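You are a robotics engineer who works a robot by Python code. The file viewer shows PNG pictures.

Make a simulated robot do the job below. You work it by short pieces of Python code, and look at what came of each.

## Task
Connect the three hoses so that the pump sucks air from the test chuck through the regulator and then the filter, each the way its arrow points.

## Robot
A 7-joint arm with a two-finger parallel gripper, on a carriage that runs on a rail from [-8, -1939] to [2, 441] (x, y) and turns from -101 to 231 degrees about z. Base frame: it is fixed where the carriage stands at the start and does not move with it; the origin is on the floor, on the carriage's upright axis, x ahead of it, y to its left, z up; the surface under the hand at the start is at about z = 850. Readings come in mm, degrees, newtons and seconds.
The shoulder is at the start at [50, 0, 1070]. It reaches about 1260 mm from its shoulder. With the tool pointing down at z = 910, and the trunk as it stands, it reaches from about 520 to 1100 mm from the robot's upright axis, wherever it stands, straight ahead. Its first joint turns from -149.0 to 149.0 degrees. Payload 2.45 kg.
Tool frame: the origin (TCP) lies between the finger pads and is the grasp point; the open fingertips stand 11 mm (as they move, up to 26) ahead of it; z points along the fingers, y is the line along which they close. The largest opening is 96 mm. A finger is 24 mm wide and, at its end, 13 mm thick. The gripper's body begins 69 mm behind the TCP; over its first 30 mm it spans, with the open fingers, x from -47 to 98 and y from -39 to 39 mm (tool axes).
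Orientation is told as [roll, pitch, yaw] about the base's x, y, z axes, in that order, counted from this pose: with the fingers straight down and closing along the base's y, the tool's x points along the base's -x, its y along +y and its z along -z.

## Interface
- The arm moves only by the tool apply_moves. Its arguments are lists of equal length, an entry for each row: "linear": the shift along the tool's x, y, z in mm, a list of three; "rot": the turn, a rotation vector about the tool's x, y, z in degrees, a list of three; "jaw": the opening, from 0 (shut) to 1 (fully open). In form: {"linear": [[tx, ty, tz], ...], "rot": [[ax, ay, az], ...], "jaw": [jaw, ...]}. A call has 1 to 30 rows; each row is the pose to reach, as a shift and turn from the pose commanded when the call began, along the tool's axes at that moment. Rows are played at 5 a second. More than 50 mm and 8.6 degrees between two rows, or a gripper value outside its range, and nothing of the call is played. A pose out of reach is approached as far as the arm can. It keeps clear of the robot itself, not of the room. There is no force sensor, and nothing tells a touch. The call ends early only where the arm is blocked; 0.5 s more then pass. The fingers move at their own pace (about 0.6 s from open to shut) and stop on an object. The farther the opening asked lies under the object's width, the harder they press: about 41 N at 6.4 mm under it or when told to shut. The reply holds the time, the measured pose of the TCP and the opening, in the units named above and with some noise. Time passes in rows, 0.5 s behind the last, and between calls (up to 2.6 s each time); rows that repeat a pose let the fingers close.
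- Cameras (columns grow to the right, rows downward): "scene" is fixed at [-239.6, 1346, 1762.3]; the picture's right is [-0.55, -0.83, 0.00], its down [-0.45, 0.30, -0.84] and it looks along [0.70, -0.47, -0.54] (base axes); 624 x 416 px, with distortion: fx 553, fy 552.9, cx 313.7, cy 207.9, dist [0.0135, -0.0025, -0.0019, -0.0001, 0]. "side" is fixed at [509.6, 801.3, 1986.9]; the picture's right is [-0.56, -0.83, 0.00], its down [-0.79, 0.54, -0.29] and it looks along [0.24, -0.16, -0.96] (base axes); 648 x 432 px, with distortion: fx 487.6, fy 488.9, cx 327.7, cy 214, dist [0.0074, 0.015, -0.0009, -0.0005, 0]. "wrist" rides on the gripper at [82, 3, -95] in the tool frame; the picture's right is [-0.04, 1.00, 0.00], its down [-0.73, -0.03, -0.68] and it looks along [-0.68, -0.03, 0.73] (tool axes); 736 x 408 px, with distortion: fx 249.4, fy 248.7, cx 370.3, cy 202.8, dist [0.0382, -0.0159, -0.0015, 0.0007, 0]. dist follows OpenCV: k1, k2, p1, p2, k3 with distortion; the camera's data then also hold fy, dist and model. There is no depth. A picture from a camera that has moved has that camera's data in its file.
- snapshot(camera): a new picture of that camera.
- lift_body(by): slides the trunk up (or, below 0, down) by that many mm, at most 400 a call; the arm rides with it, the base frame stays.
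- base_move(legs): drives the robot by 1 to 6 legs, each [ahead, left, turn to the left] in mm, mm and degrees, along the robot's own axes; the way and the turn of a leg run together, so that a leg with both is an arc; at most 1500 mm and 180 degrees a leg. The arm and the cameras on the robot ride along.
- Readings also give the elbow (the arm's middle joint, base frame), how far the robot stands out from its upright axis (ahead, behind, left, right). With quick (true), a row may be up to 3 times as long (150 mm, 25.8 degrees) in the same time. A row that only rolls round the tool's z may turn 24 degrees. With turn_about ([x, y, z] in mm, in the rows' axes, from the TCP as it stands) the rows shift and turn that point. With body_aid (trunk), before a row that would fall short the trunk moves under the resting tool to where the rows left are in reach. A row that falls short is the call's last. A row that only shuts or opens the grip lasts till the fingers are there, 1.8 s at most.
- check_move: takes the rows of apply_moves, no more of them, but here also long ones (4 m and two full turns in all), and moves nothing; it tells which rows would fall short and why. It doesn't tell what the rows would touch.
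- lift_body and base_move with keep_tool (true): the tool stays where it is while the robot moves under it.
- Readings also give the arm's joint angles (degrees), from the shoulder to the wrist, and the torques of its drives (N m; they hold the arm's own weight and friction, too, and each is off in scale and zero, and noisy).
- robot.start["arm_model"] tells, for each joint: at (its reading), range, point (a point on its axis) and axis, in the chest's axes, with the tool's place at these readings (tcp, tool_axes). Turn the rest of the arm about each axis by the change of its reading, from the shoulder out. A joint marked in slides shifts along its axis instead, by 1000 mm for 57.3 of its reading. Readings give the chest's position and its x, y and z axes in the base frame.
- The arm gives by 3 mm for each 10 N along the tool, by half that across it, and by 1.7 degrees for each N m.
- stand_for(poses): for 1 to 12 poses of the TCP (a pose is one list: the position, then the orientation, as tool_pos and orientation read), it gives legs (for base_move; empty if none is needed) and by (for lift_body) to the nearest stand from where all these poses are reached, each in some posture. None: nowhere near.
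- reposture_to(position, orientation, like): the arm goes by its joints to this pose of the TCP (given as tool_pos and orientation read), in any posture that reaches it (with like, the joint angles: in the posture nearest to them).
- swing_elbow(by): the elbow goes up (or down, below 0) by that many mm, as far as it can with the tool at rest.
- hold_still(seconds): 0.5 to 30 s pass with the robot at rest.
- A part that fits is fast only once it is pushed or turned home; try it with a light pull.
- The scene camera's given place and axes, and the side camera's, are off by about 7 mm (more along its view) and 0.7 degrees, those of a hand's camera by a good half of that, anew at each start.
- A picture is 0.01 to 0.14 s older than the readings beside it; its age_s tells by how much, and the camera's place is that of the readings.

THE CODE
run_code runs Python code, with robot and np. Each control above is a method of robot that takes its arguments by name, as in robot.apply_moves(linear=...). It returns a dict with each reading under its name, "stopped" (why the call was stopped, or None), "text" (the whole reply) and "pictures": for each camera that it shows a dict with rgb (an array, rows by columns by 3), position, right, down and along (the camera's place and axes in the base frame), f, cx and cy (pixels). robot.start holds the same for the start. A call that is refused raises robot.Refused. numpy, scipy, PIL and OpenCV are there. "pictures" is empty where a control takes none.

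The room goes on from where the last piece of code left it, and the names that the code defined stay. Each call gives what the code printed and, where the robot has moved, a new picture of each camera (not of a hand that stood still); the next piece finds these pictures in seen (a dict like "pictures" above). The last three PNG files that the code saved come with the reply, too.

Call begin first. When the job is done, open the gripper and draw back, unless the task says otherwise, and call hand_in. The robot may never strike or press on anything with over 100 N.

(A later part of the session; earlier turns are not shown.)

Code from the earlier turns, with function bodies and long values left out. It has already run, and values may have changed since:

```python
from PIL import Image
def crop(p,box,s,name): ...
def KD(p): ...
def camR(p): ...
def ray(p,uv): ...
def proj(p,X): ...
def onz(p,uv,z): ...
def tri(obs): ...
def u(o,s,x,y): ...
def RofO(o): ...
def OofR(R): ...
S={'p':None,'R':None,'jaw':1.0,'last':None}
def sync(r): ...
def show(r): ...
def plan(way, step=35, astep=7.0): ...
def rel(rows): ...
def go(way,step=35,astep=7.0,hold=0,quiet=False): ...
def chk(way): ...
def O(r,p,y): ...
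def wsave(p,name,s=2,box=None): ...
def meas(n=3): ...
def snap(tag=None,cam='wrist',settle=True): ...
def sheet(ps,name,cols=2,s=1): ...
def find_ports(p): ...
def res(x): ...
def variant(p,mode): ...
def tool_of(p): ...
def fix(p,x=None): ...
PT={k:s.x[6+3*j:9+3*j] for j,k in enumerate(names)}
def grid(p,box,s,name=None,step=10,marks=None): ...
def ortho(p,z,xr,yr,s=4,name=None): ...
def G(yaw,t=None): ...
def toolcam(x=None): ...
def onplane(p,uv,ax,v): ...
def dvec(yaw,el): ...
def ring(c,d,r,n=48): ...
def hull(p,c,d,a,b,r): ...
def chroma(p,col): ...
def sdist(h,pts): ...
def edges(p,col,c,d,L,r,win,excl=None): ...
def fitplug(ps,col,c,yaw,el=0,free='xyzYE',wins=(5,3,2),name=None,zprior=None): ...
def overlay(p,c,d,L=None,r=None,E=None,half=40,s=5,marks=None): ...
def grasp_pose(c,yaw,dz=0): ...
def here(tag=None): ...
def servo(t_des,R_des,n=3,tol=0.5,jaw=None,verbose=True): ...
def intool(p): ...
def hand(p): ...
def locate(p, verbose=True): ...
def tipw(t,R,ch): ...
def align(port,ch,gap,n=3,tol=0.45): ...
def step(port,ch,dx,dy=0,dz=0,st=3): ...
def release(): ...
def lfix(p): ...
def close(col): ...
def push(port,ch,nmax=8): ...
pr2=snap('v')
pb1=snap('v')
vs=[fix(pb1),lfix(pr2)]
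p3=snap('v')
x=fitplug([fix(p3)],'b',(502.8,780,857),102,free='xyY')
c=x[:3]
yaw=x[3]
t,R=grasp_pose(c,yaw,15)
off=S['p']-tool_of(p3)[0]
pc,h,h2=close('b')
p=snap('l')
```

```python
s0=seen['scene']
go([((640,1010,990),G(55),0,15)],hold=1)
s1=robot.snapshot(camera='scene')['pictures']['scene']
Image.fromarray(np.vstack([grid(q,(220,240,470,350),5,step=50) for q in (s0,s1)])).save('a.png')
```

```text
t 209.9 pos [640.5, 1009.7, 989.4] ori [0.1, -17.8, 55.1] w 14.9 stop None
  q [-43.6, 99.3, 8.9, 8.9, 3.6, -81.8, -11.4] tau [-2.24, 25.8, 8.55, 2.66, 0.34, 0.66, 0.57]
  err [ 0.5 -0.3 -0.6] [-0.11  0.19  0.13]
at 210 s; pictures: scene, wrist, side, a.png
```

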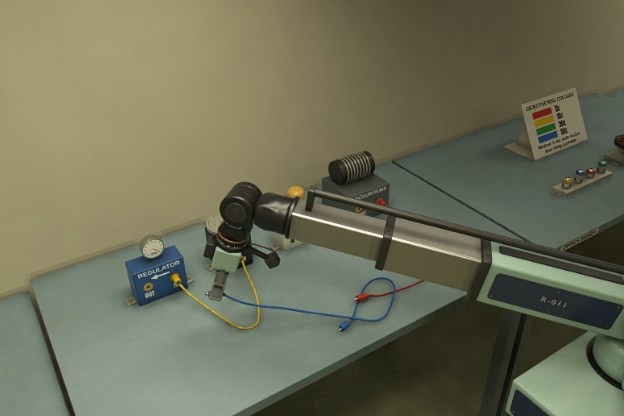

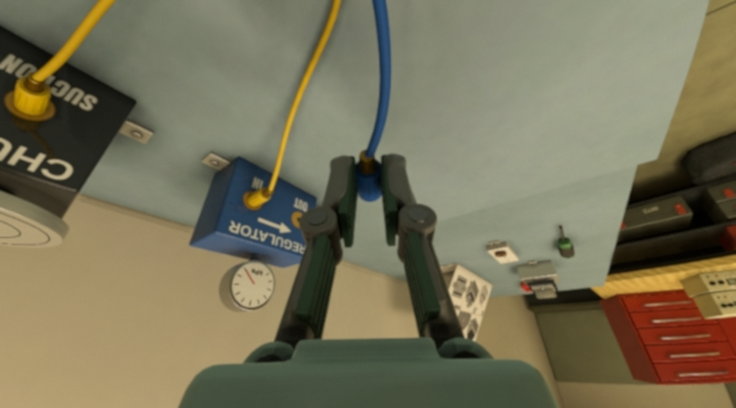

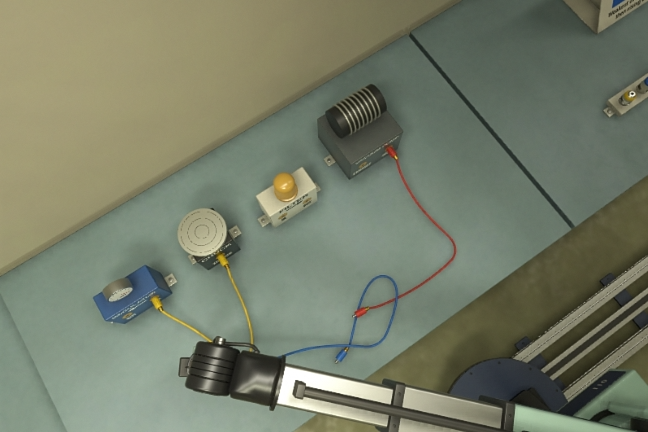

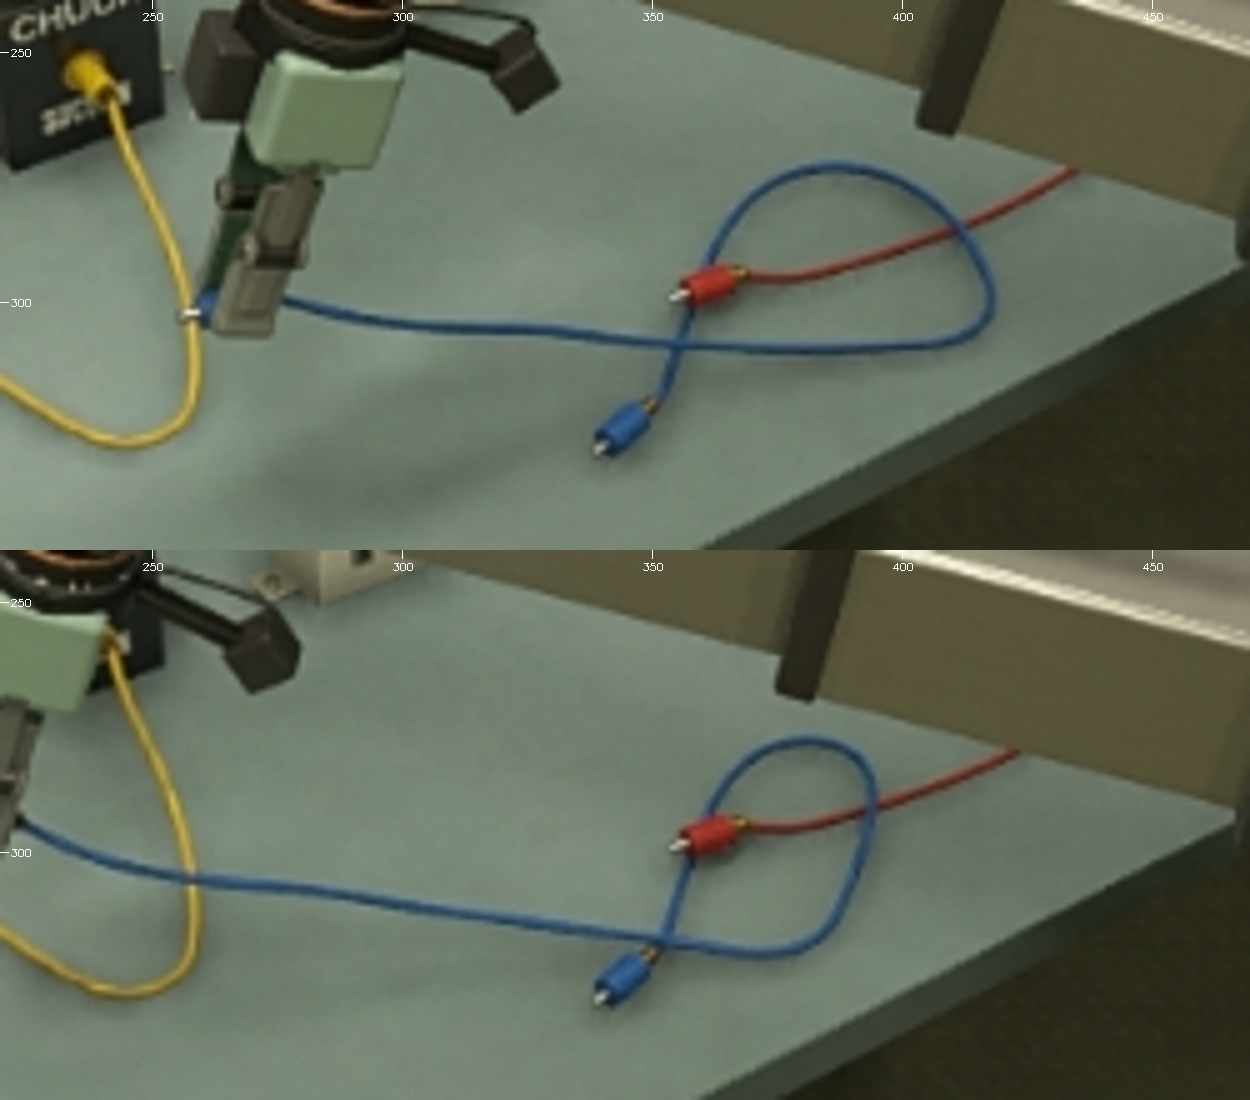

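```python
go([((700,1070,985),G(35),0,15)],hold=1,quiet=True)
s0=robot.snapshot(camera='scene')['pictures']['scene']
go([((745,1112,975),G(10),0,15)],hold=1)
s1=robot.snapshot(camera='scene')['pictures']['scene']
Image.fromarray(np.vstack([grid(q,(170,240,420,350),5,step=50) for q in (s0,s1)])).save('a.png')
```

```text
t 213.4 pos [745.6, 1111.1, 974.6] ori [-0.1, -17.9, 10.1] w 14.9 stop None
  q [-46.8, 96.9, 13.3, 13.3, -10.7, -82.6, 36.7] tau [-3.27, 31.84, 7.05, 0.73, -0.28, 0.63, 0.46]
  err [ 0.6 -0.9 -0.4] [-0.11  0.08  0.07]
at 214 s; pictures: scene, wrist, side, a.png
```

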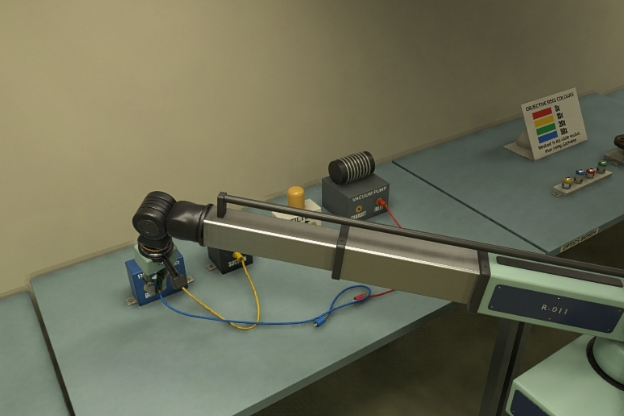

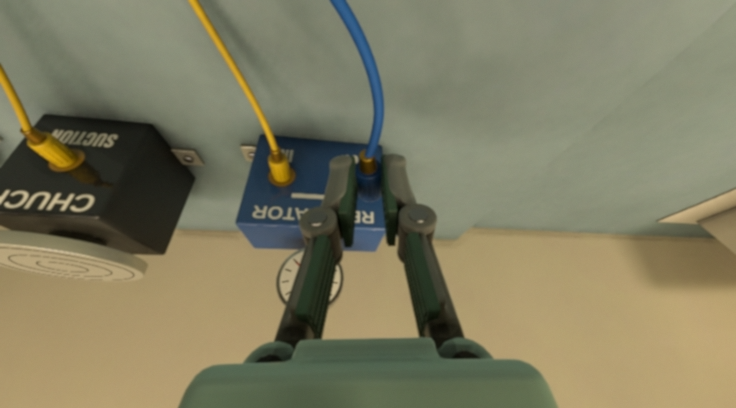

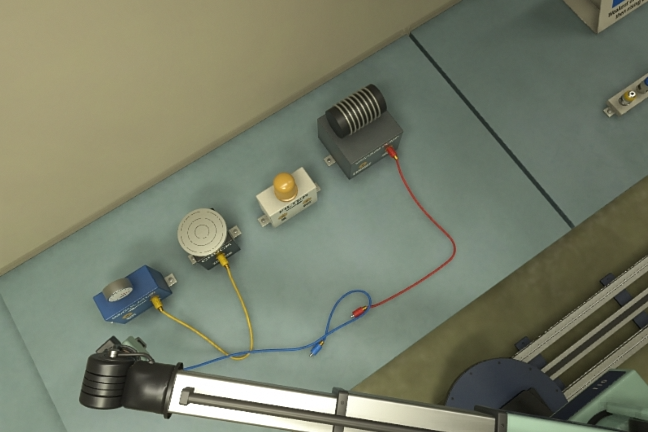

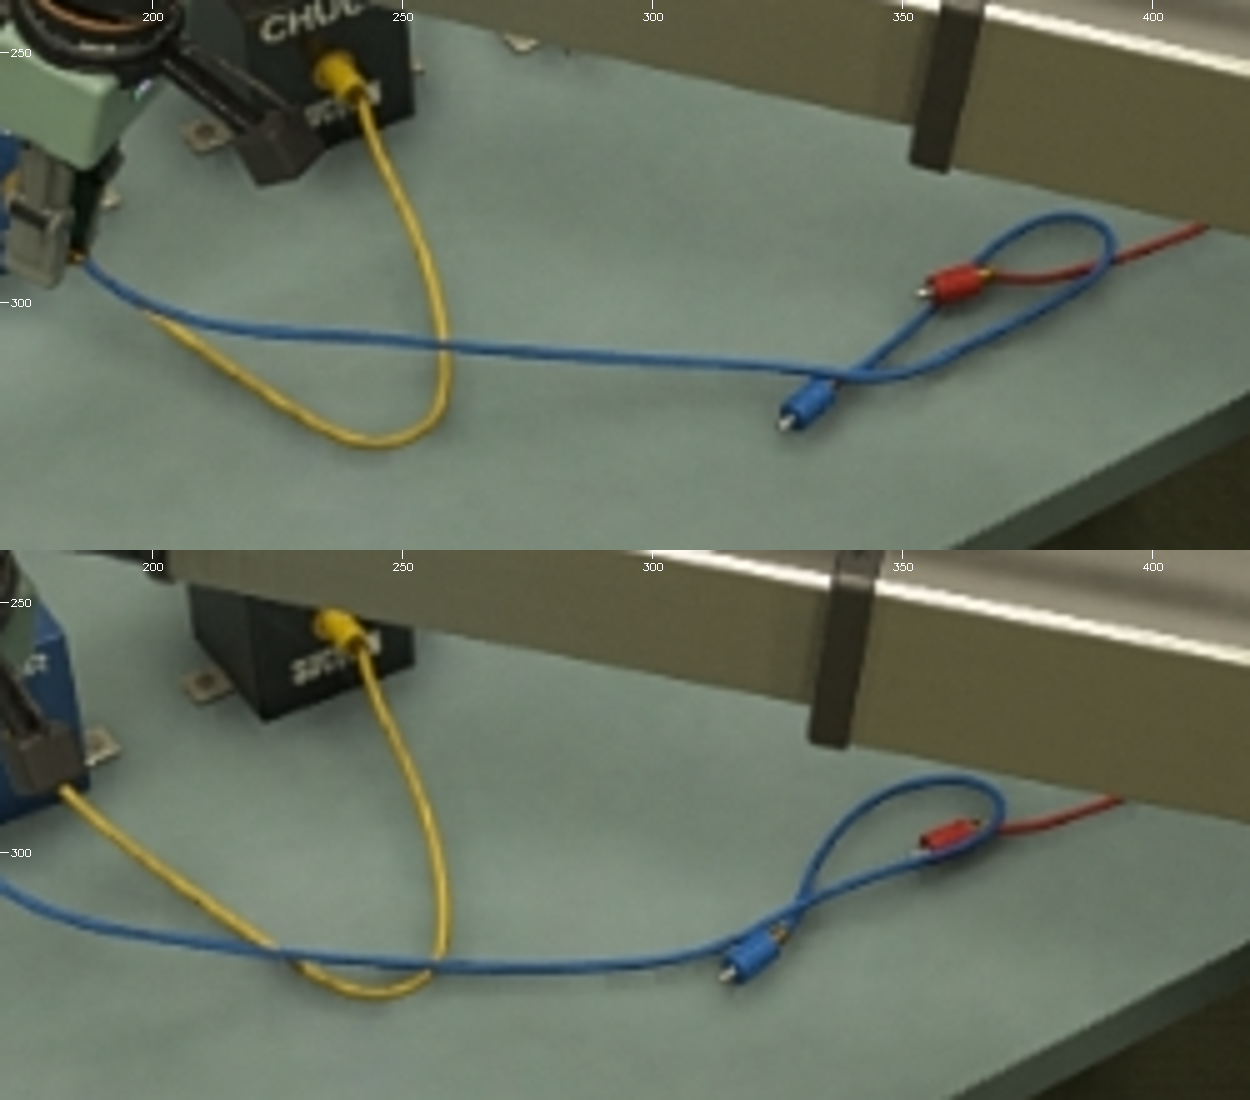

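```python
P1=PT['regOUT']
go([((770,P1[1],P1[2]+23),G(0),0,15)],hold=2)
p=snap('pre')
Image.fromarray(np.hstack([grid(q,(335,135,405,230),7) for q in (pc,p)])).save('b.png')
ch=(11.2,0.5,-22.2)
p=align('regOUT',ch,12,n=2)
grid(p,(335,135,405,230),7,'a.png',marks=proj(hand(p),np.array(ch)+[20.5+12,0,0]));
```

```text
t 215.0 pos [769.2, 1112.1, 920.3] ori [-0.2, -17.8, 0.0] w 14.9 stop None
  q [-46.3, 93.4, 13.9, 13.9, -12.9, -81.2, 46.8] tau [-3.15, 32.02, 3.69, -1.31, -0.34, 0.57, 0.37]
  err [-0.8   0.19 -1.1 ] [-0.19  0.2  -0.06]
  loc ['regOUT'] [-0.23  0.91 -0.56  0.    0.01  0.01] res [ 0.2 -0.1]
 tip err [21.99 -1.58  1.04] cmd-est [ 0.72 -1.12  1.73]
  loc [] [0. 0. 0. 0. 0. 0.] res []
 tip err [-1.24  1.53 -0.02] cmd-est [-0.52  0.41  1.72]
  loc [] [0. 0. 0. 0. 0. 0.] res []
 tip err [ 0.64  0.54 -0.6 ] cmd-est [0.13 0.97 1.13]
at 219 s; pictures: scene, wrist, side, b.png, a.png
```

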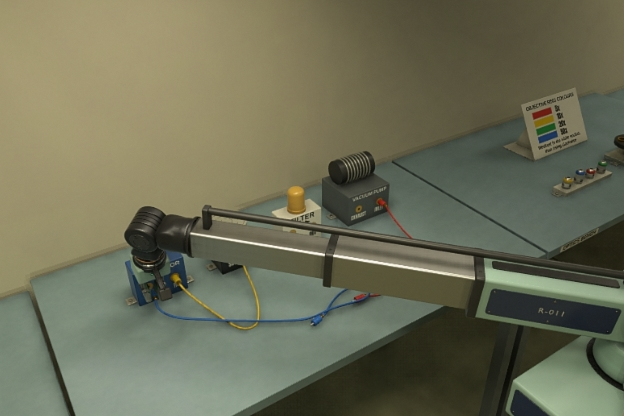

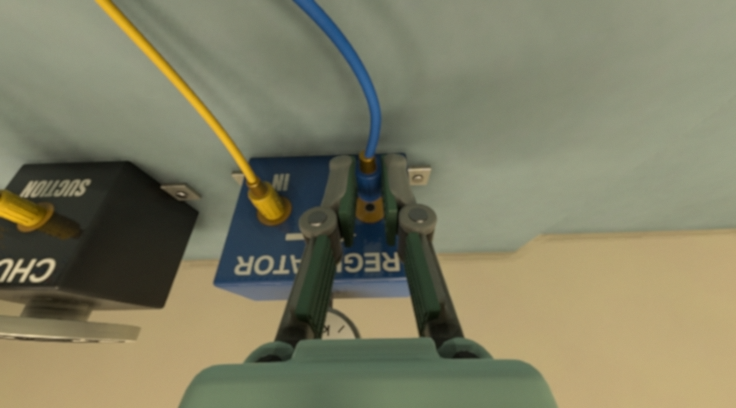

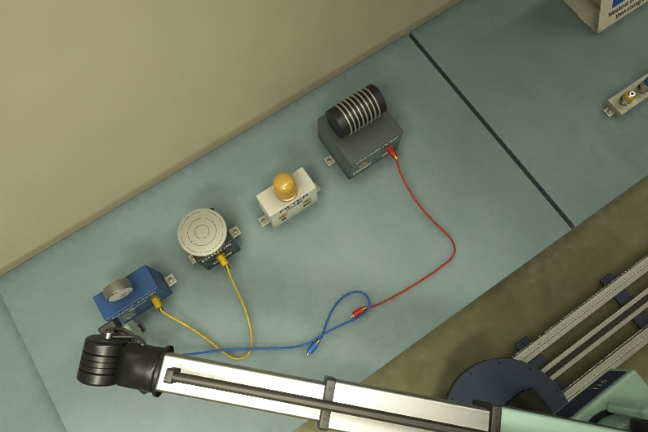

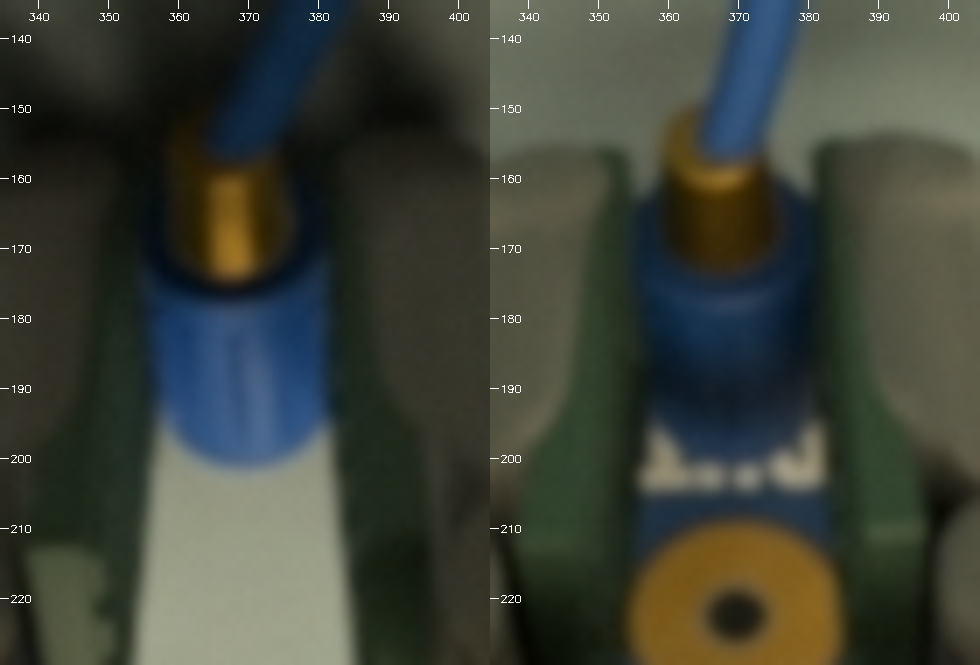

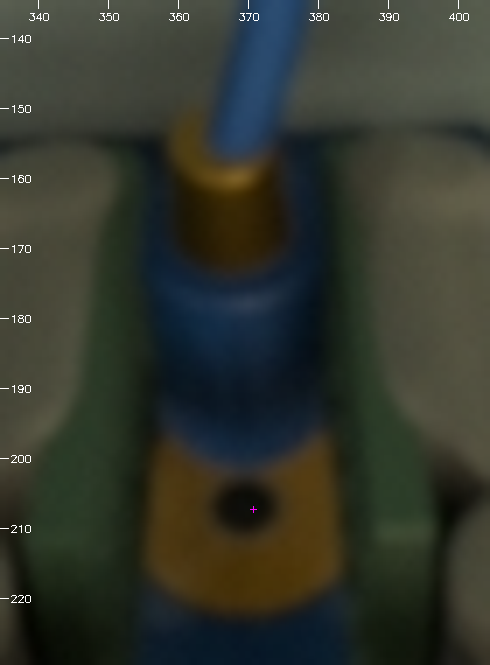

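```python
ps=[step('regOUT',ch,6,-0.8,-0.4)]
grid(ps[0],(335,135,405,230),7,'b.png',marks=proj(hand(p),np.array(ch)+[20.5+6,0,0]));
```

```text
tip-port [-5.5  -0.56  1.03] cmd-est [-1.02  0.15  0.29] rot [-0.17  0.19  0.  ] tau [-2.7, 32.66, 4.22, -1.56, -0.25, 0.48, 0.38] w 14.9
at 220 s; pictures: scene, wrist, side, b.png
```

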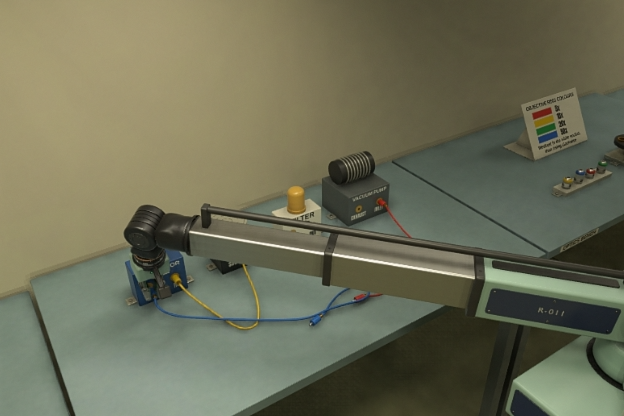

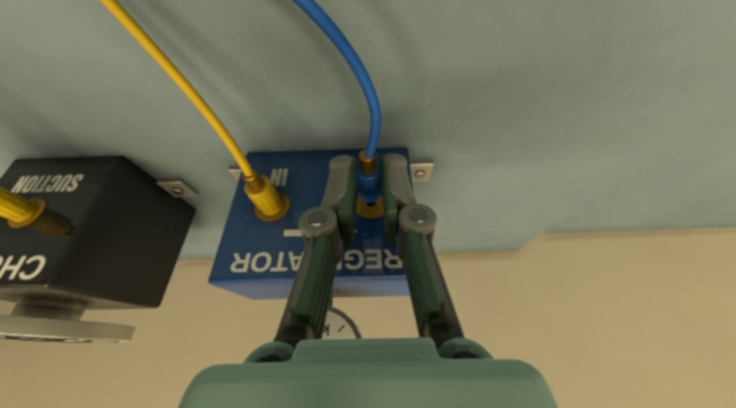

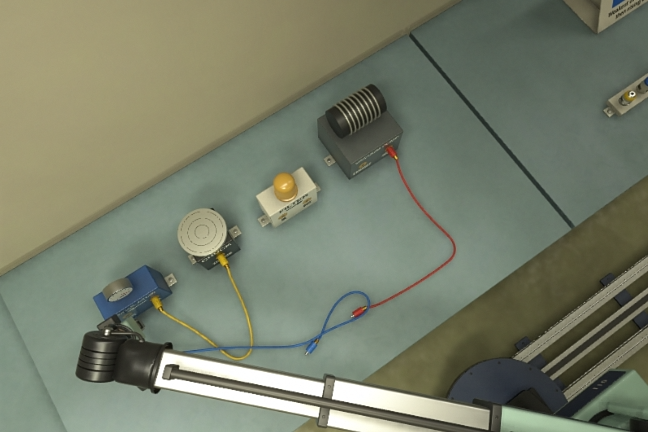

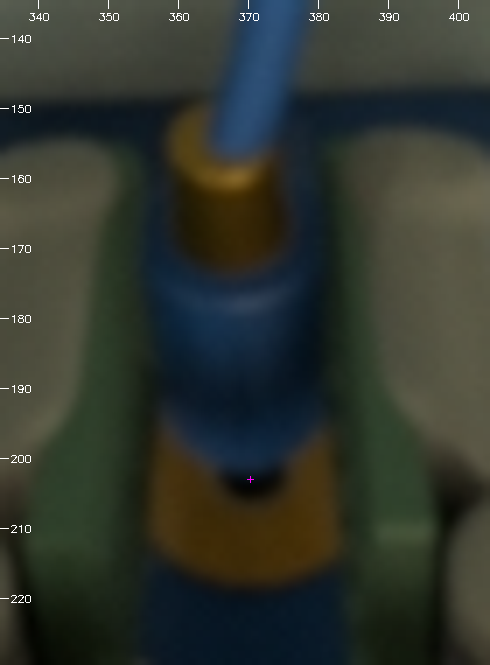

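```python
ps=[step('regOUT',ch,3,0,-0.4)]
for i in range(8):
    ps.append(step('regOUT',ch,3))
    if S['last']['joint torques'][5]>3.2: break
Image.fromarray(np.hstack([grid(q,(345,140,395,225),4) for q in ps])).save('a.png')
```

```text
tip-port [-2.31 -1.32 -0.1 ] cmd-est [-1.22  0.89  1.  ] rot [-0.19  0.22 -0.01] tau [-1.84, 33.57, 4.02, -0.41, -0.28, 0.41, 0.43] w 14.9
tip-port [-0.63 -1.07  0.26] cmd-est [0.12 0.76 0.67] rot [-0.07  0.17  0.11] tau [-1.26, 32.25, 1.91, -2.16, -0.58, 0.27, 0.38] w 14.9
tip-port [ 0.93 -0.35  0.02] cmd-est [1.49 0.11 0.82] rot [-0.03  0.34  0.21] tau [0.71, 33.29, 5.86, 0.3, -1.16, 0.78, 0.49] w 14.9
tip-port [ 2.91 -0.59 -0.16] cmd-est [2.41 0.35 0.87] rot [0.03 0.59 0.18] tau [3.45, 33.97, 7.26, 1.01, -1.77, 1.09, 0.52] w 14.9
tip-port [ 4.37 -0.74  0.51] cmd-est [3.9  0.39 0.12] rot [-0.18  0.72  0.12] tau [3.77, 34.76, 11.83, 4.84, -1.96, 1.69, 0.37] w 14.9
tip-port [ 7.22 -0.26  0.69] cmd-est [ 4.03 -0.1  -0.1 ] rot [-0.18  0.79  0.1 ] tau [3.8, 34.75, 12.96, 4.3, -2.25, 1.86, 0.49] w 14.9
tip-port [ 9.21 -1.34  0.83] cmd-est [ 5.    0.95 -0.3 ] rot [-0.22  0.89  0.09] tau [4.97, 35.44, 14.24, 6.69, -2.47, 2.09, 0.49] w 14.9
tip-port [ 8.28 -1.18 -0.6 ] cmd-est [8.74 0.72 0.88] rot [-0.27  1.35  0.  ] tau [8.95, 36.77, 20.28, 10.11, -3.39, 3.06, 0.34] w 14.9
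tip-port [ 9.31 -0.92 -0.06] cmd-est [10.64  0.5   0.24] rot [-0.27  1.54  0.06] tau [13.13, 37.9, 25.96, 15.23, -4.98, 3.81, 0.3] w 14.9
at 231 s; pictures: scene, wrist, side, a.png
```

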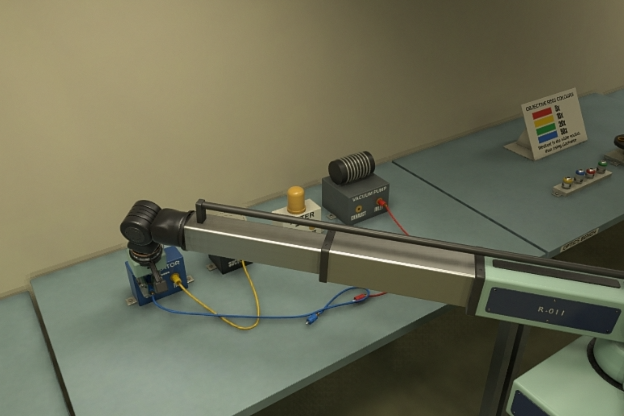

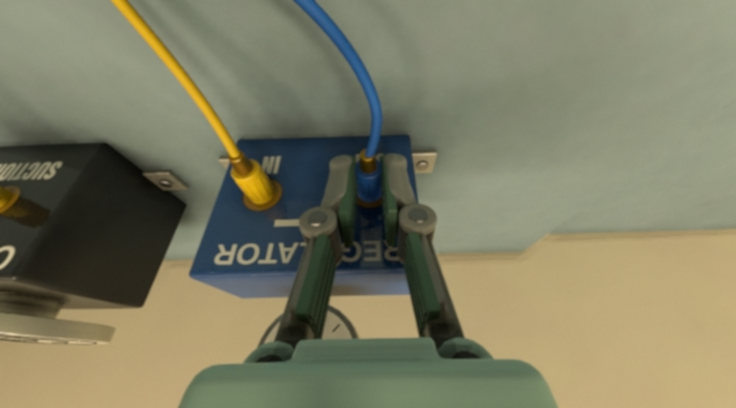

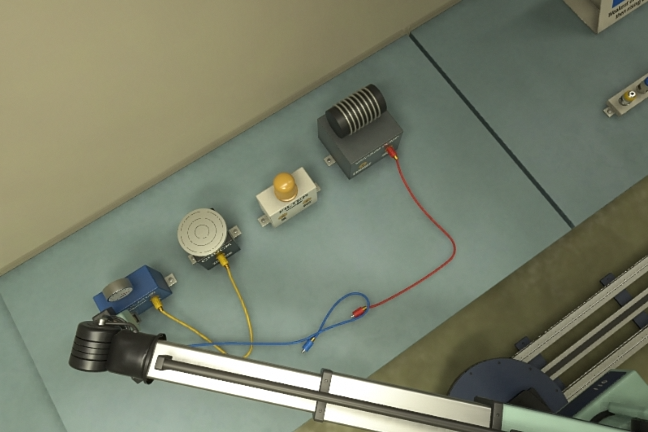

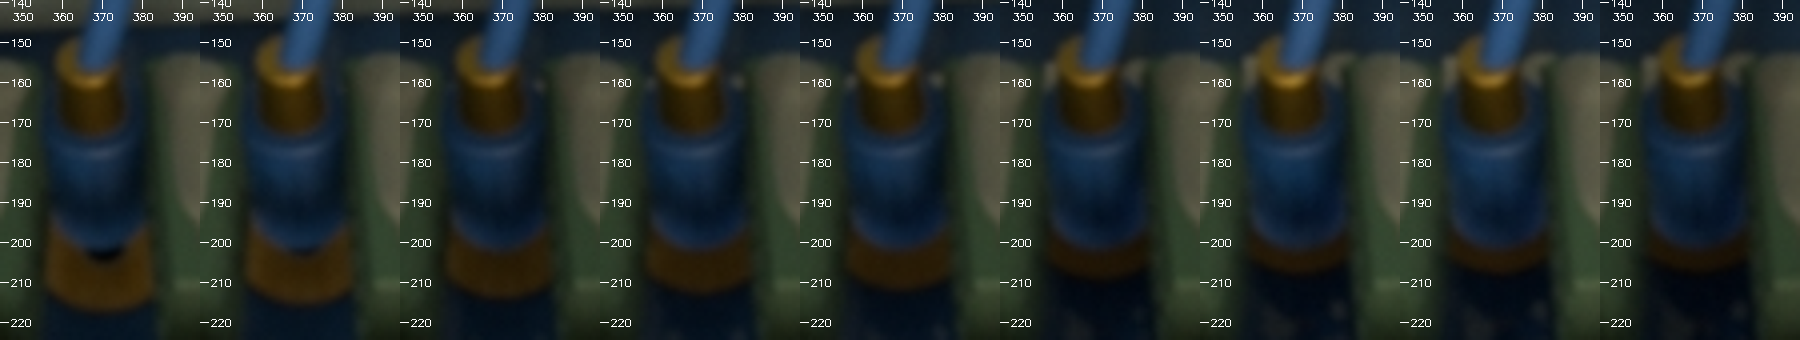

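```python
qa=step('regOUT',ch,-11);qb=step('regOUT',ch,-3);qc=step('regOUT',ch,3)
Image.fromarray(np.hstack([grid(q,(345,140,395,225),5) for q in (ps[-1],qa,qb,qc)])).save('b.png')
release()
go([((660,900,1000),G(20,10),96/96),((600,760,980),G(0,10),96/96)],hold=1,quiet=True);pr2=snap('v')
ortho(lfix(pr2),857,(470,720),(560,920),4,'a.png');
```

```text
tip-port [ 8.78 -1.14  0.79] cmd-est [0.61 0.9  0.01] rot [-0.01  0.4   0.2 ] tau [-0.15, 35.49, 1.89, -1.97, -1.1, 0.36, 0.48] w 14.9
tip-port [ 9.45 -0.91  0.46] cmd-est [-2.96  0.65  0.48] rot [-0.04  0.15  0.19] tau [-3.54, 34.67, -1.33, -5.06, -0.15, -0.24, 0.4] w 14.9
tip-port [ 9.68 -1.21  0.63] cmd-est [-0.24  1.06  0.22] rot [0.06 0.31 0.32] tau [0.58, 34.85, 1.89, -2.52, -1.2, 0.18, 0.45] w 14.9
at 241 s; pictures: scene, wrist, side, b.png, a.png
```

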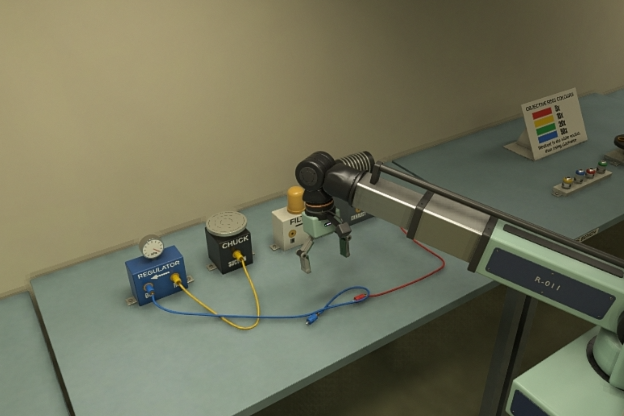

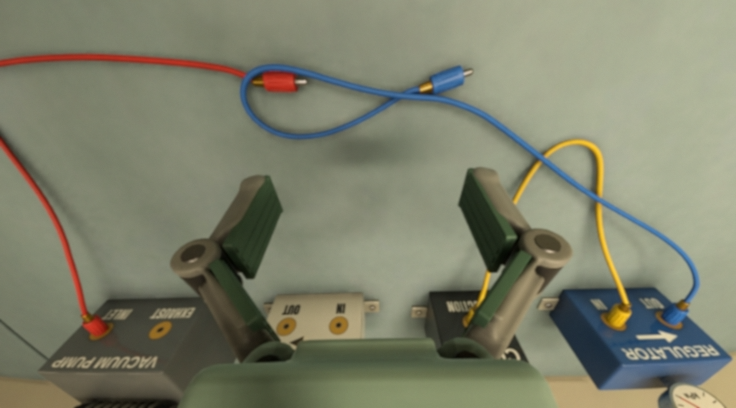

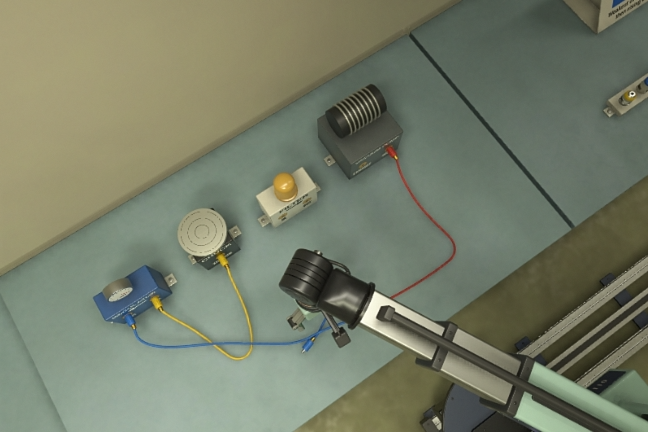

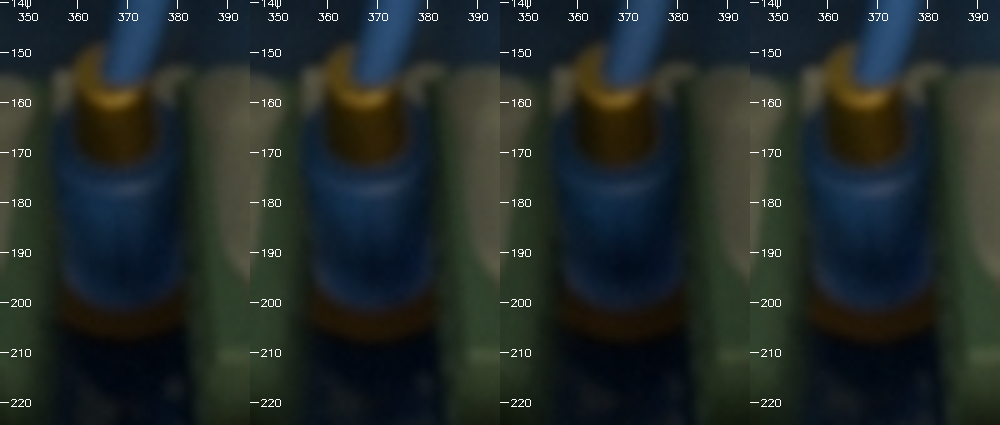

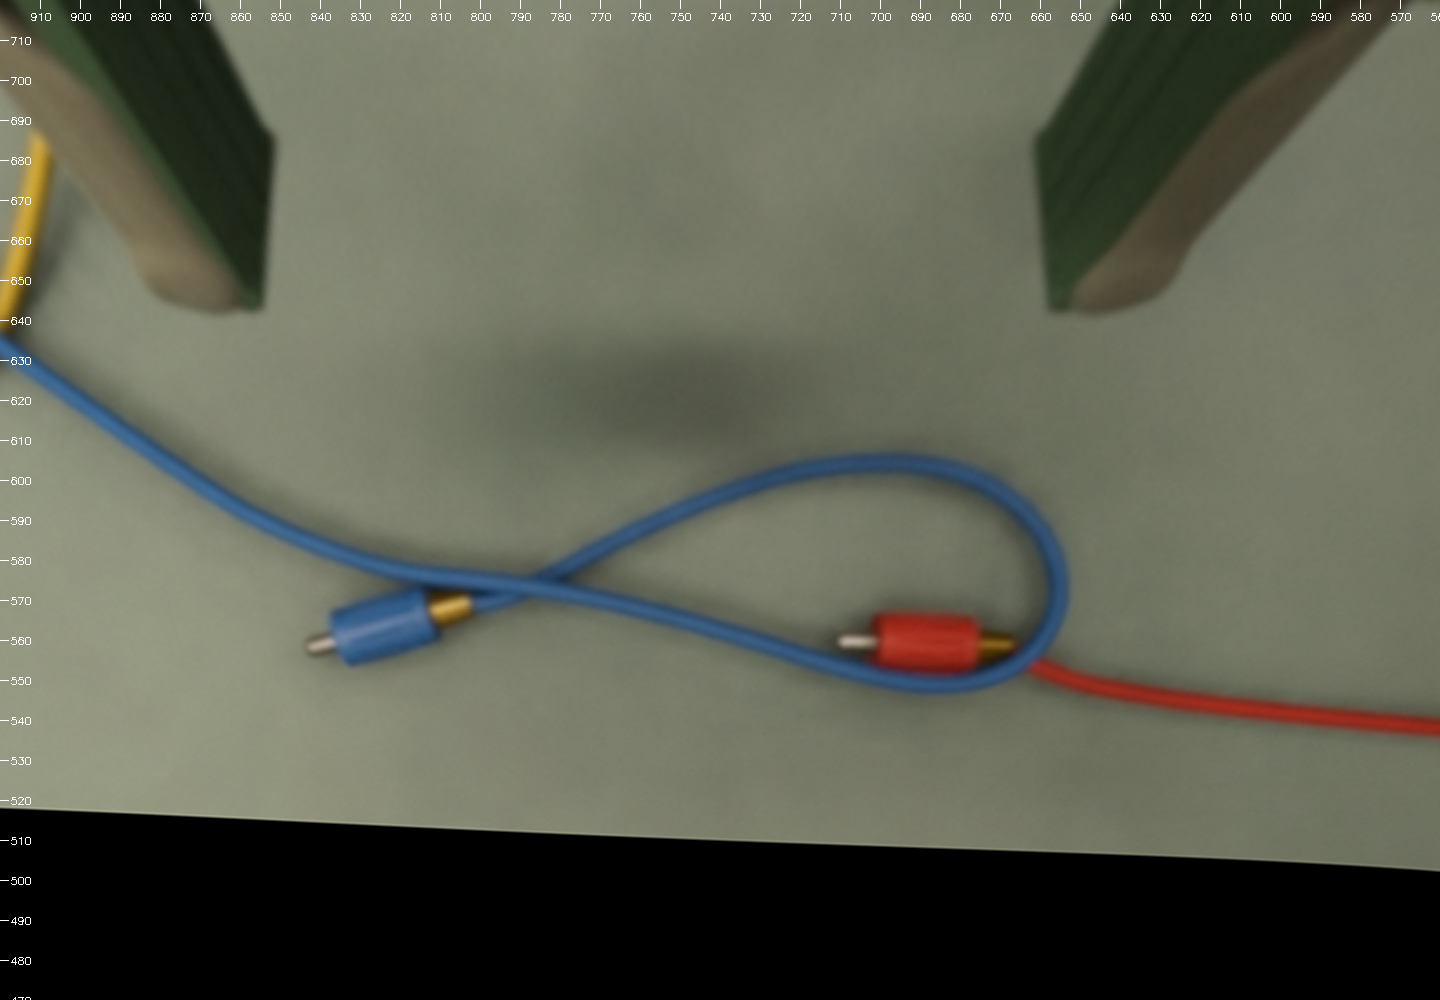

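```python
go([((562,740,950),G(77,0),16/96),((562,740,900),None,None,12)],hold=1)
p=snap('h')
ortho(fix(p),855,(510,620),(680,860),6,'a.png');
```

```text
t 245.1 pos [561.6, 739.2, 900.2] ori [0.1, 0.2, 76.9] w 15.9 stop None
  q [-31.2, 94.5, 4.0, 4.0, -0.1, -94.7, -45.7] tau [-2.41, 20.42, 5.12, -0.42, -0.02, 0.29, 0.48]
  err [-0.4 -0.8  0.2] [-0.17  0.14 -0.1 ]
at 246 s; pictures: scene, wrist, side, a.png
```

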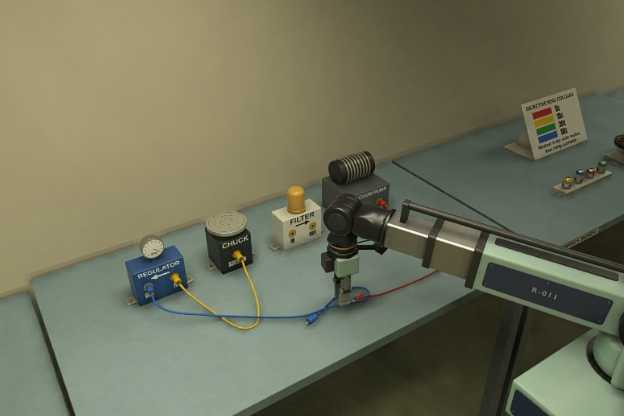

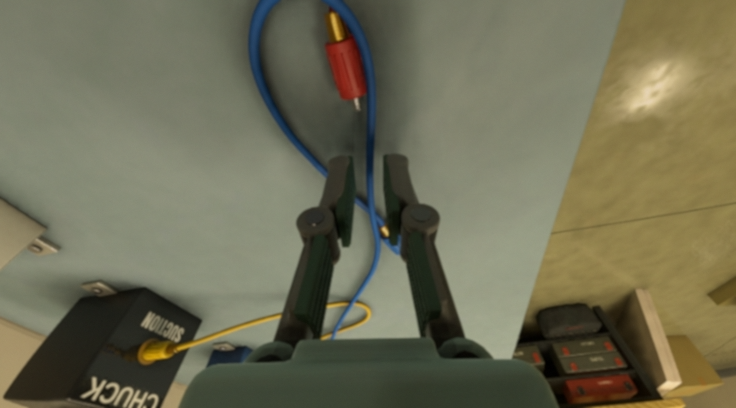

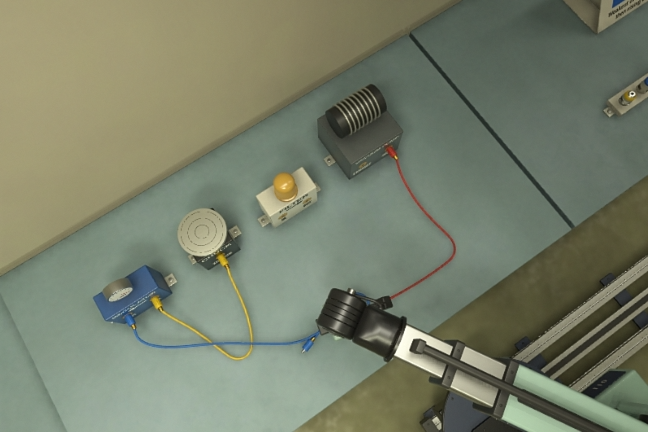

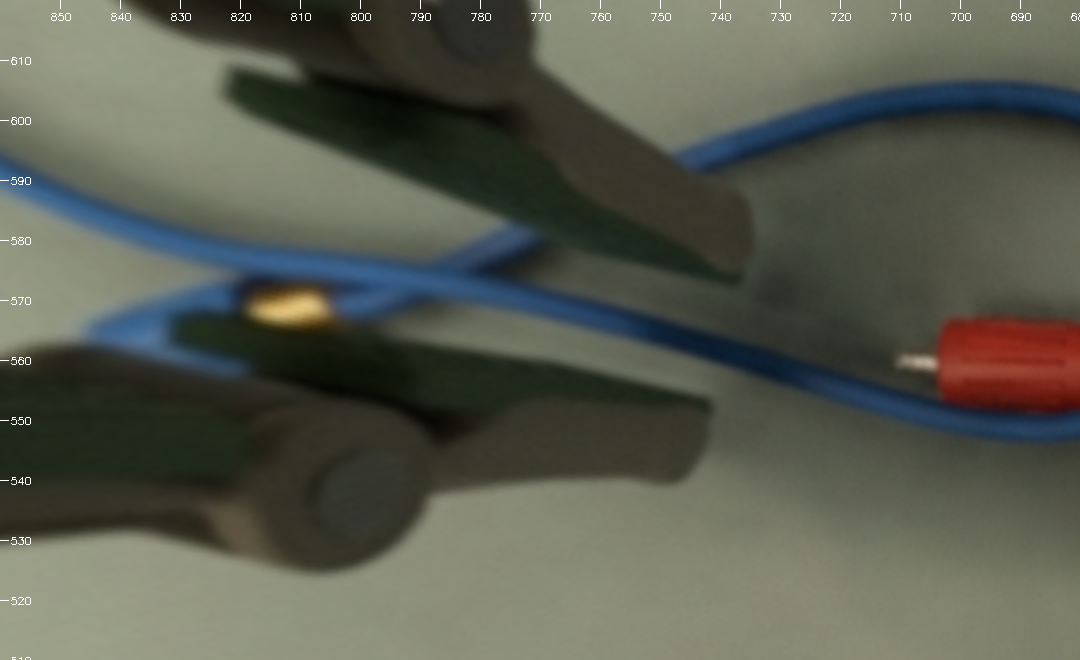

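```python
go([((560.3,736.5,890),G(75,0),None,8),((560.3,736.5,878.3),None,None,6)],hold=1,quiet=True)
go([(None,None,8/96)],hold=1,quiet=True)
go([(None,None,1.5/96)],hold=3)
go([((558,745,940),None,None,10),((525,800,950),G(78,0),None,10)],hold=1)
s0=robot.snapshot(camera='scene')['pictures']['scene'];grid(s0,(220,240,470,360),5,'a.png',step=50);
```

```text
t 249.1 pos [560.3, 735.8, 877.5] ori [0.1, 0.2, 75.0] w 3.3 stop None
  q [-31.1, 92.4, 3.9, 3.9, -0.1, -92.6, -43.9] tau [-2.19, 20.48, 2.87, -2.66, 0.06, 0.22, 0.48]
  err [ 0.  -0.7 -0.8] [-0.17  0.15 -0.  ]
t 252.6 pos [524.7, 799.9, 949.0] ori [0.0, 0.0, 77.9] w 3.3 stop None
  q [-37.9, 99.1, 4.2, 4.2, 0.1, -99.1, -40.0] tau [-2.03, 20.31, 8.8, 1.04, 0.09, 0.38, 0.51]
  err [-0.3 -0.1 -1. ] [ 0.   0.  -0.1]
at 253 s; pictures: scene, wrist, side, a.png
```

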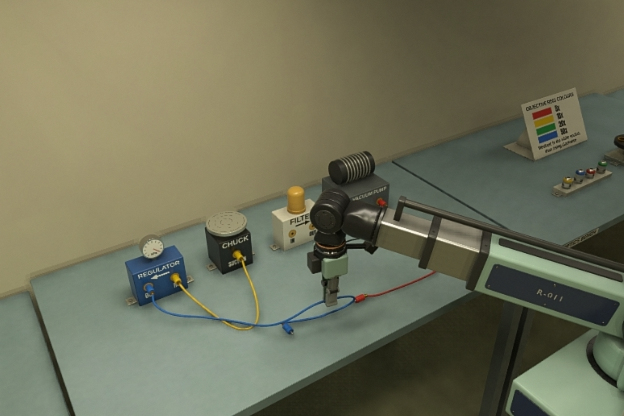

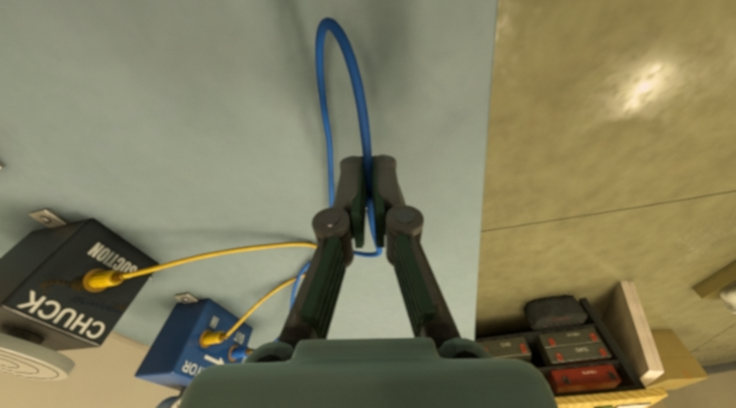

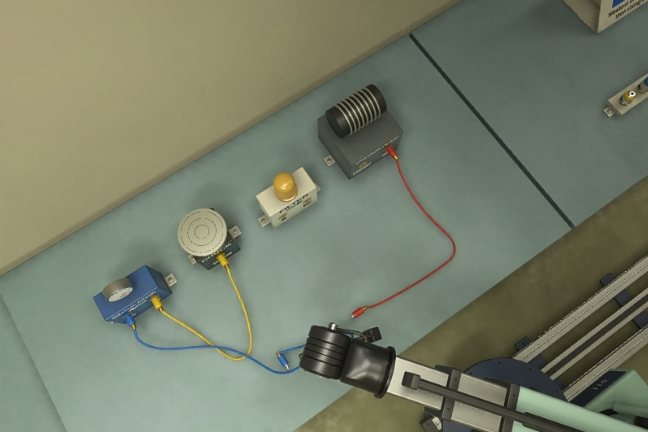

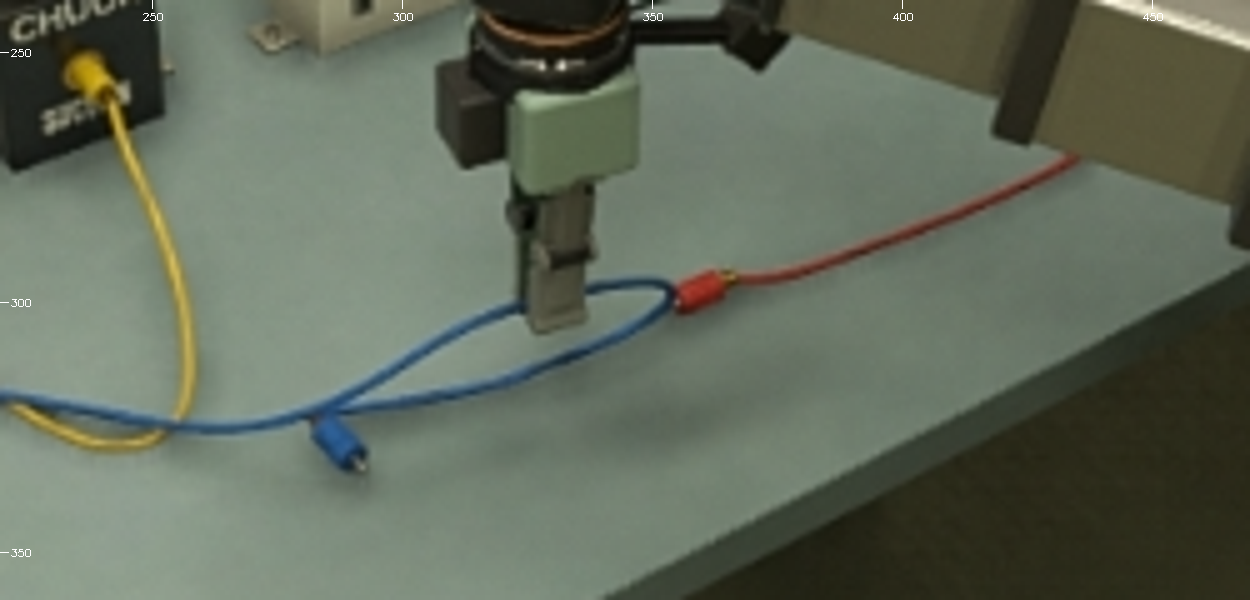

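```python
go([((495,812,915),G(80,0),None,8),((478,818,890),G(82,0),None,8),((478,818,880),None,None,5)],hold=2)
go([(None,None,16/96)],hold=3,quiet=True)
go([((478,818,915),None,None,10),((540,800,980),G(40,10),96/96),((570,810,980),G(0,10),96/96)],hold=1,quiet=True);pr2=snap('v')
ortho(lfix(pr2),857,(440,700),(630,990),4,'a.png');
```

```text
t 255.6 pos [478.8, 817.5, 880.1] ori [-0.1, 0.1, 81.9] w 3.3 stop None
  q [-42.2, 92.7, 3.4, 3.4, -0.1, -92.7, -39.7] tau [-2.65, 19.9, 3.52, -1.73, 0.13, 0.19, 0.48]
  err [ 0.8 -0.5  0.1] [-0.11 -0.09 -0.1 ]
at 261 s; pictures: scene, wrist, side, a.png
```

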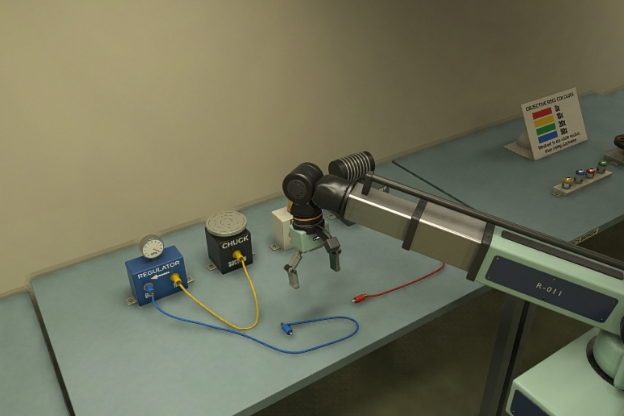

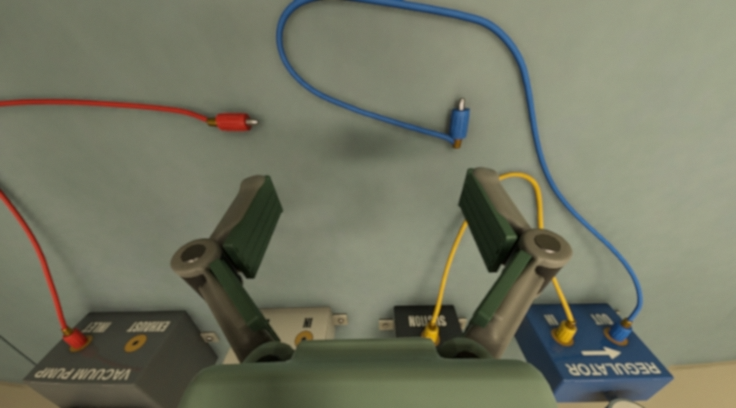

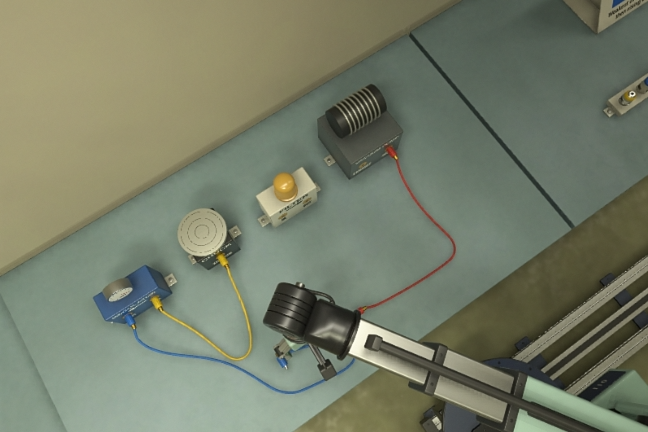

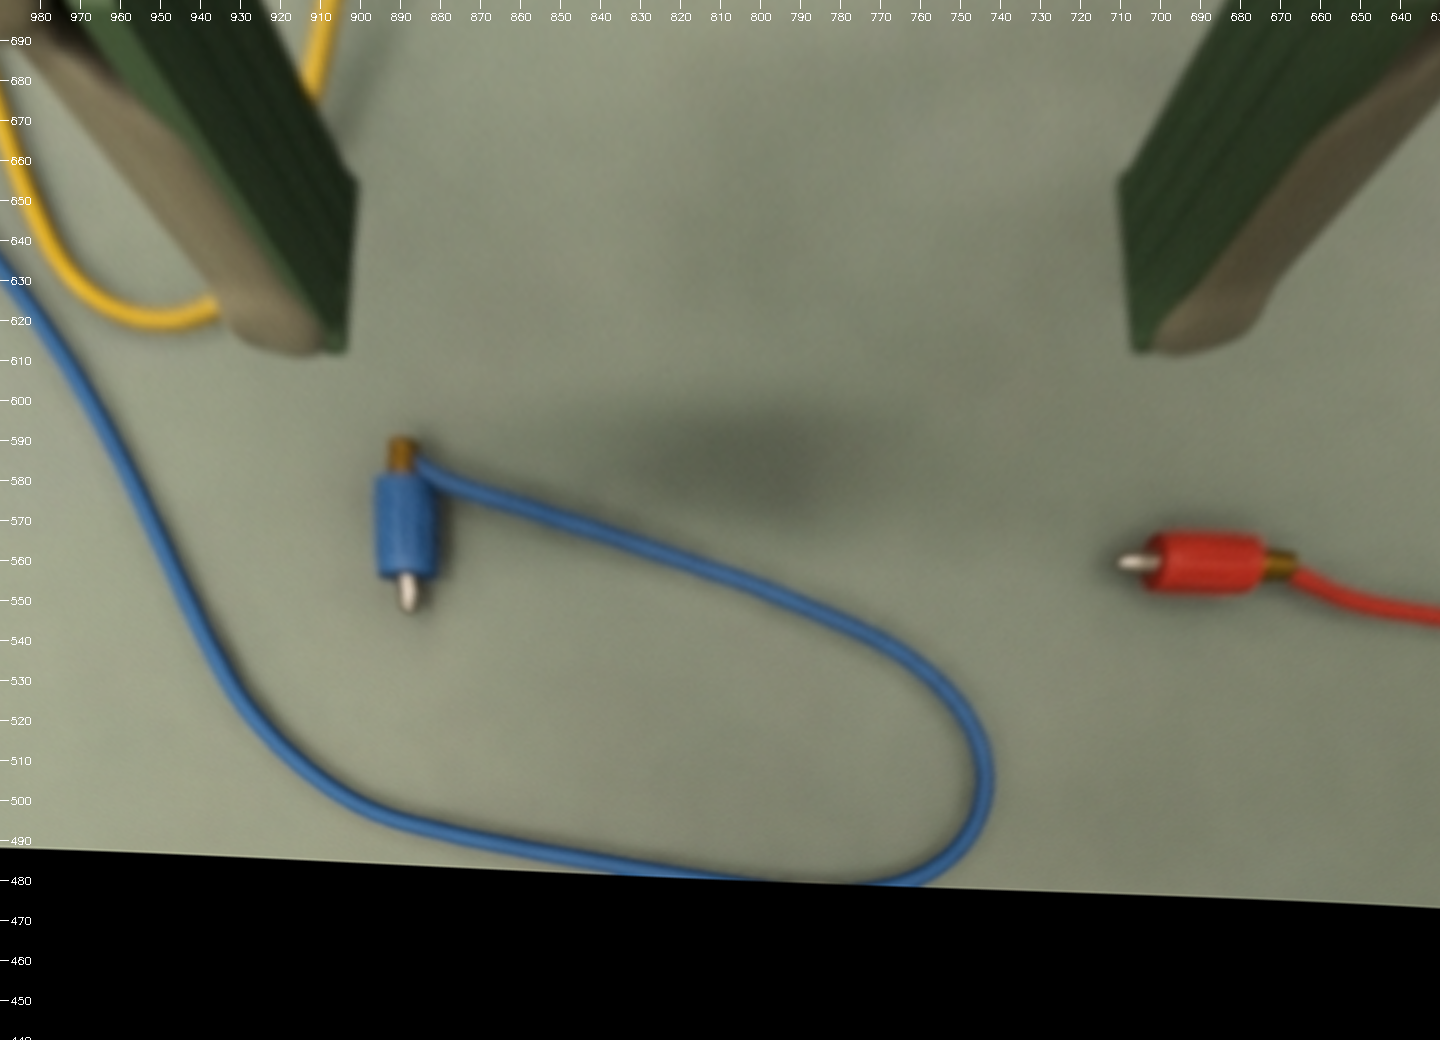

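```python
x=fitplug([lfix(pr2)],'r',(559.5,687.5,857),90,free='xyY',name='a.png')
c=x[:3];yaw=x[3]
t,R=grasp_pose(c,yaw,15)
chk([(t+[0,0,60],R,30/96),(t-[0,0,15],R,30/96)])
go([(t+[0,0,60],R,30/96),(t,R,30/96,12)],hold=1)
p3=snap('v')
x=fitplug([fix(p3)],'r',c,yaw,free='xyY',name='b.png')
h=fitplug([hand(p3)],'r',(10.5,0.4,-37),0,free='xyzY')
```

```text
fit [559.09 685.23 857.    87.77   0.    23.     7.3 ] rms 0.61 [49]
every row is in reach
t 265.5 pos [559.7, 674.0, 894.1] ori [0.1, -18.0, 87.8] w 29.7 stop None
  q [-19.3, 93.2, 2.2, 2.2, 16.8, -86.6, -68.5] tau [-2.23, 18.63, 3.7, -0.95, 0.51, 0.38, 0.48]
  err [ 1.02 -0.74 -0.7 ] [0.   0.1  0.06]
fit [559.58 690.53 857.    88.86   0.    23.     7.3 ] rms 0.22 [55]
fit [ 17.18   1.06 -38.54   0.98   0.    23.     7.3 ] rms 0.21 [56]
at 266 s; pictures: scene, wrist, side, a.png, b.png
```

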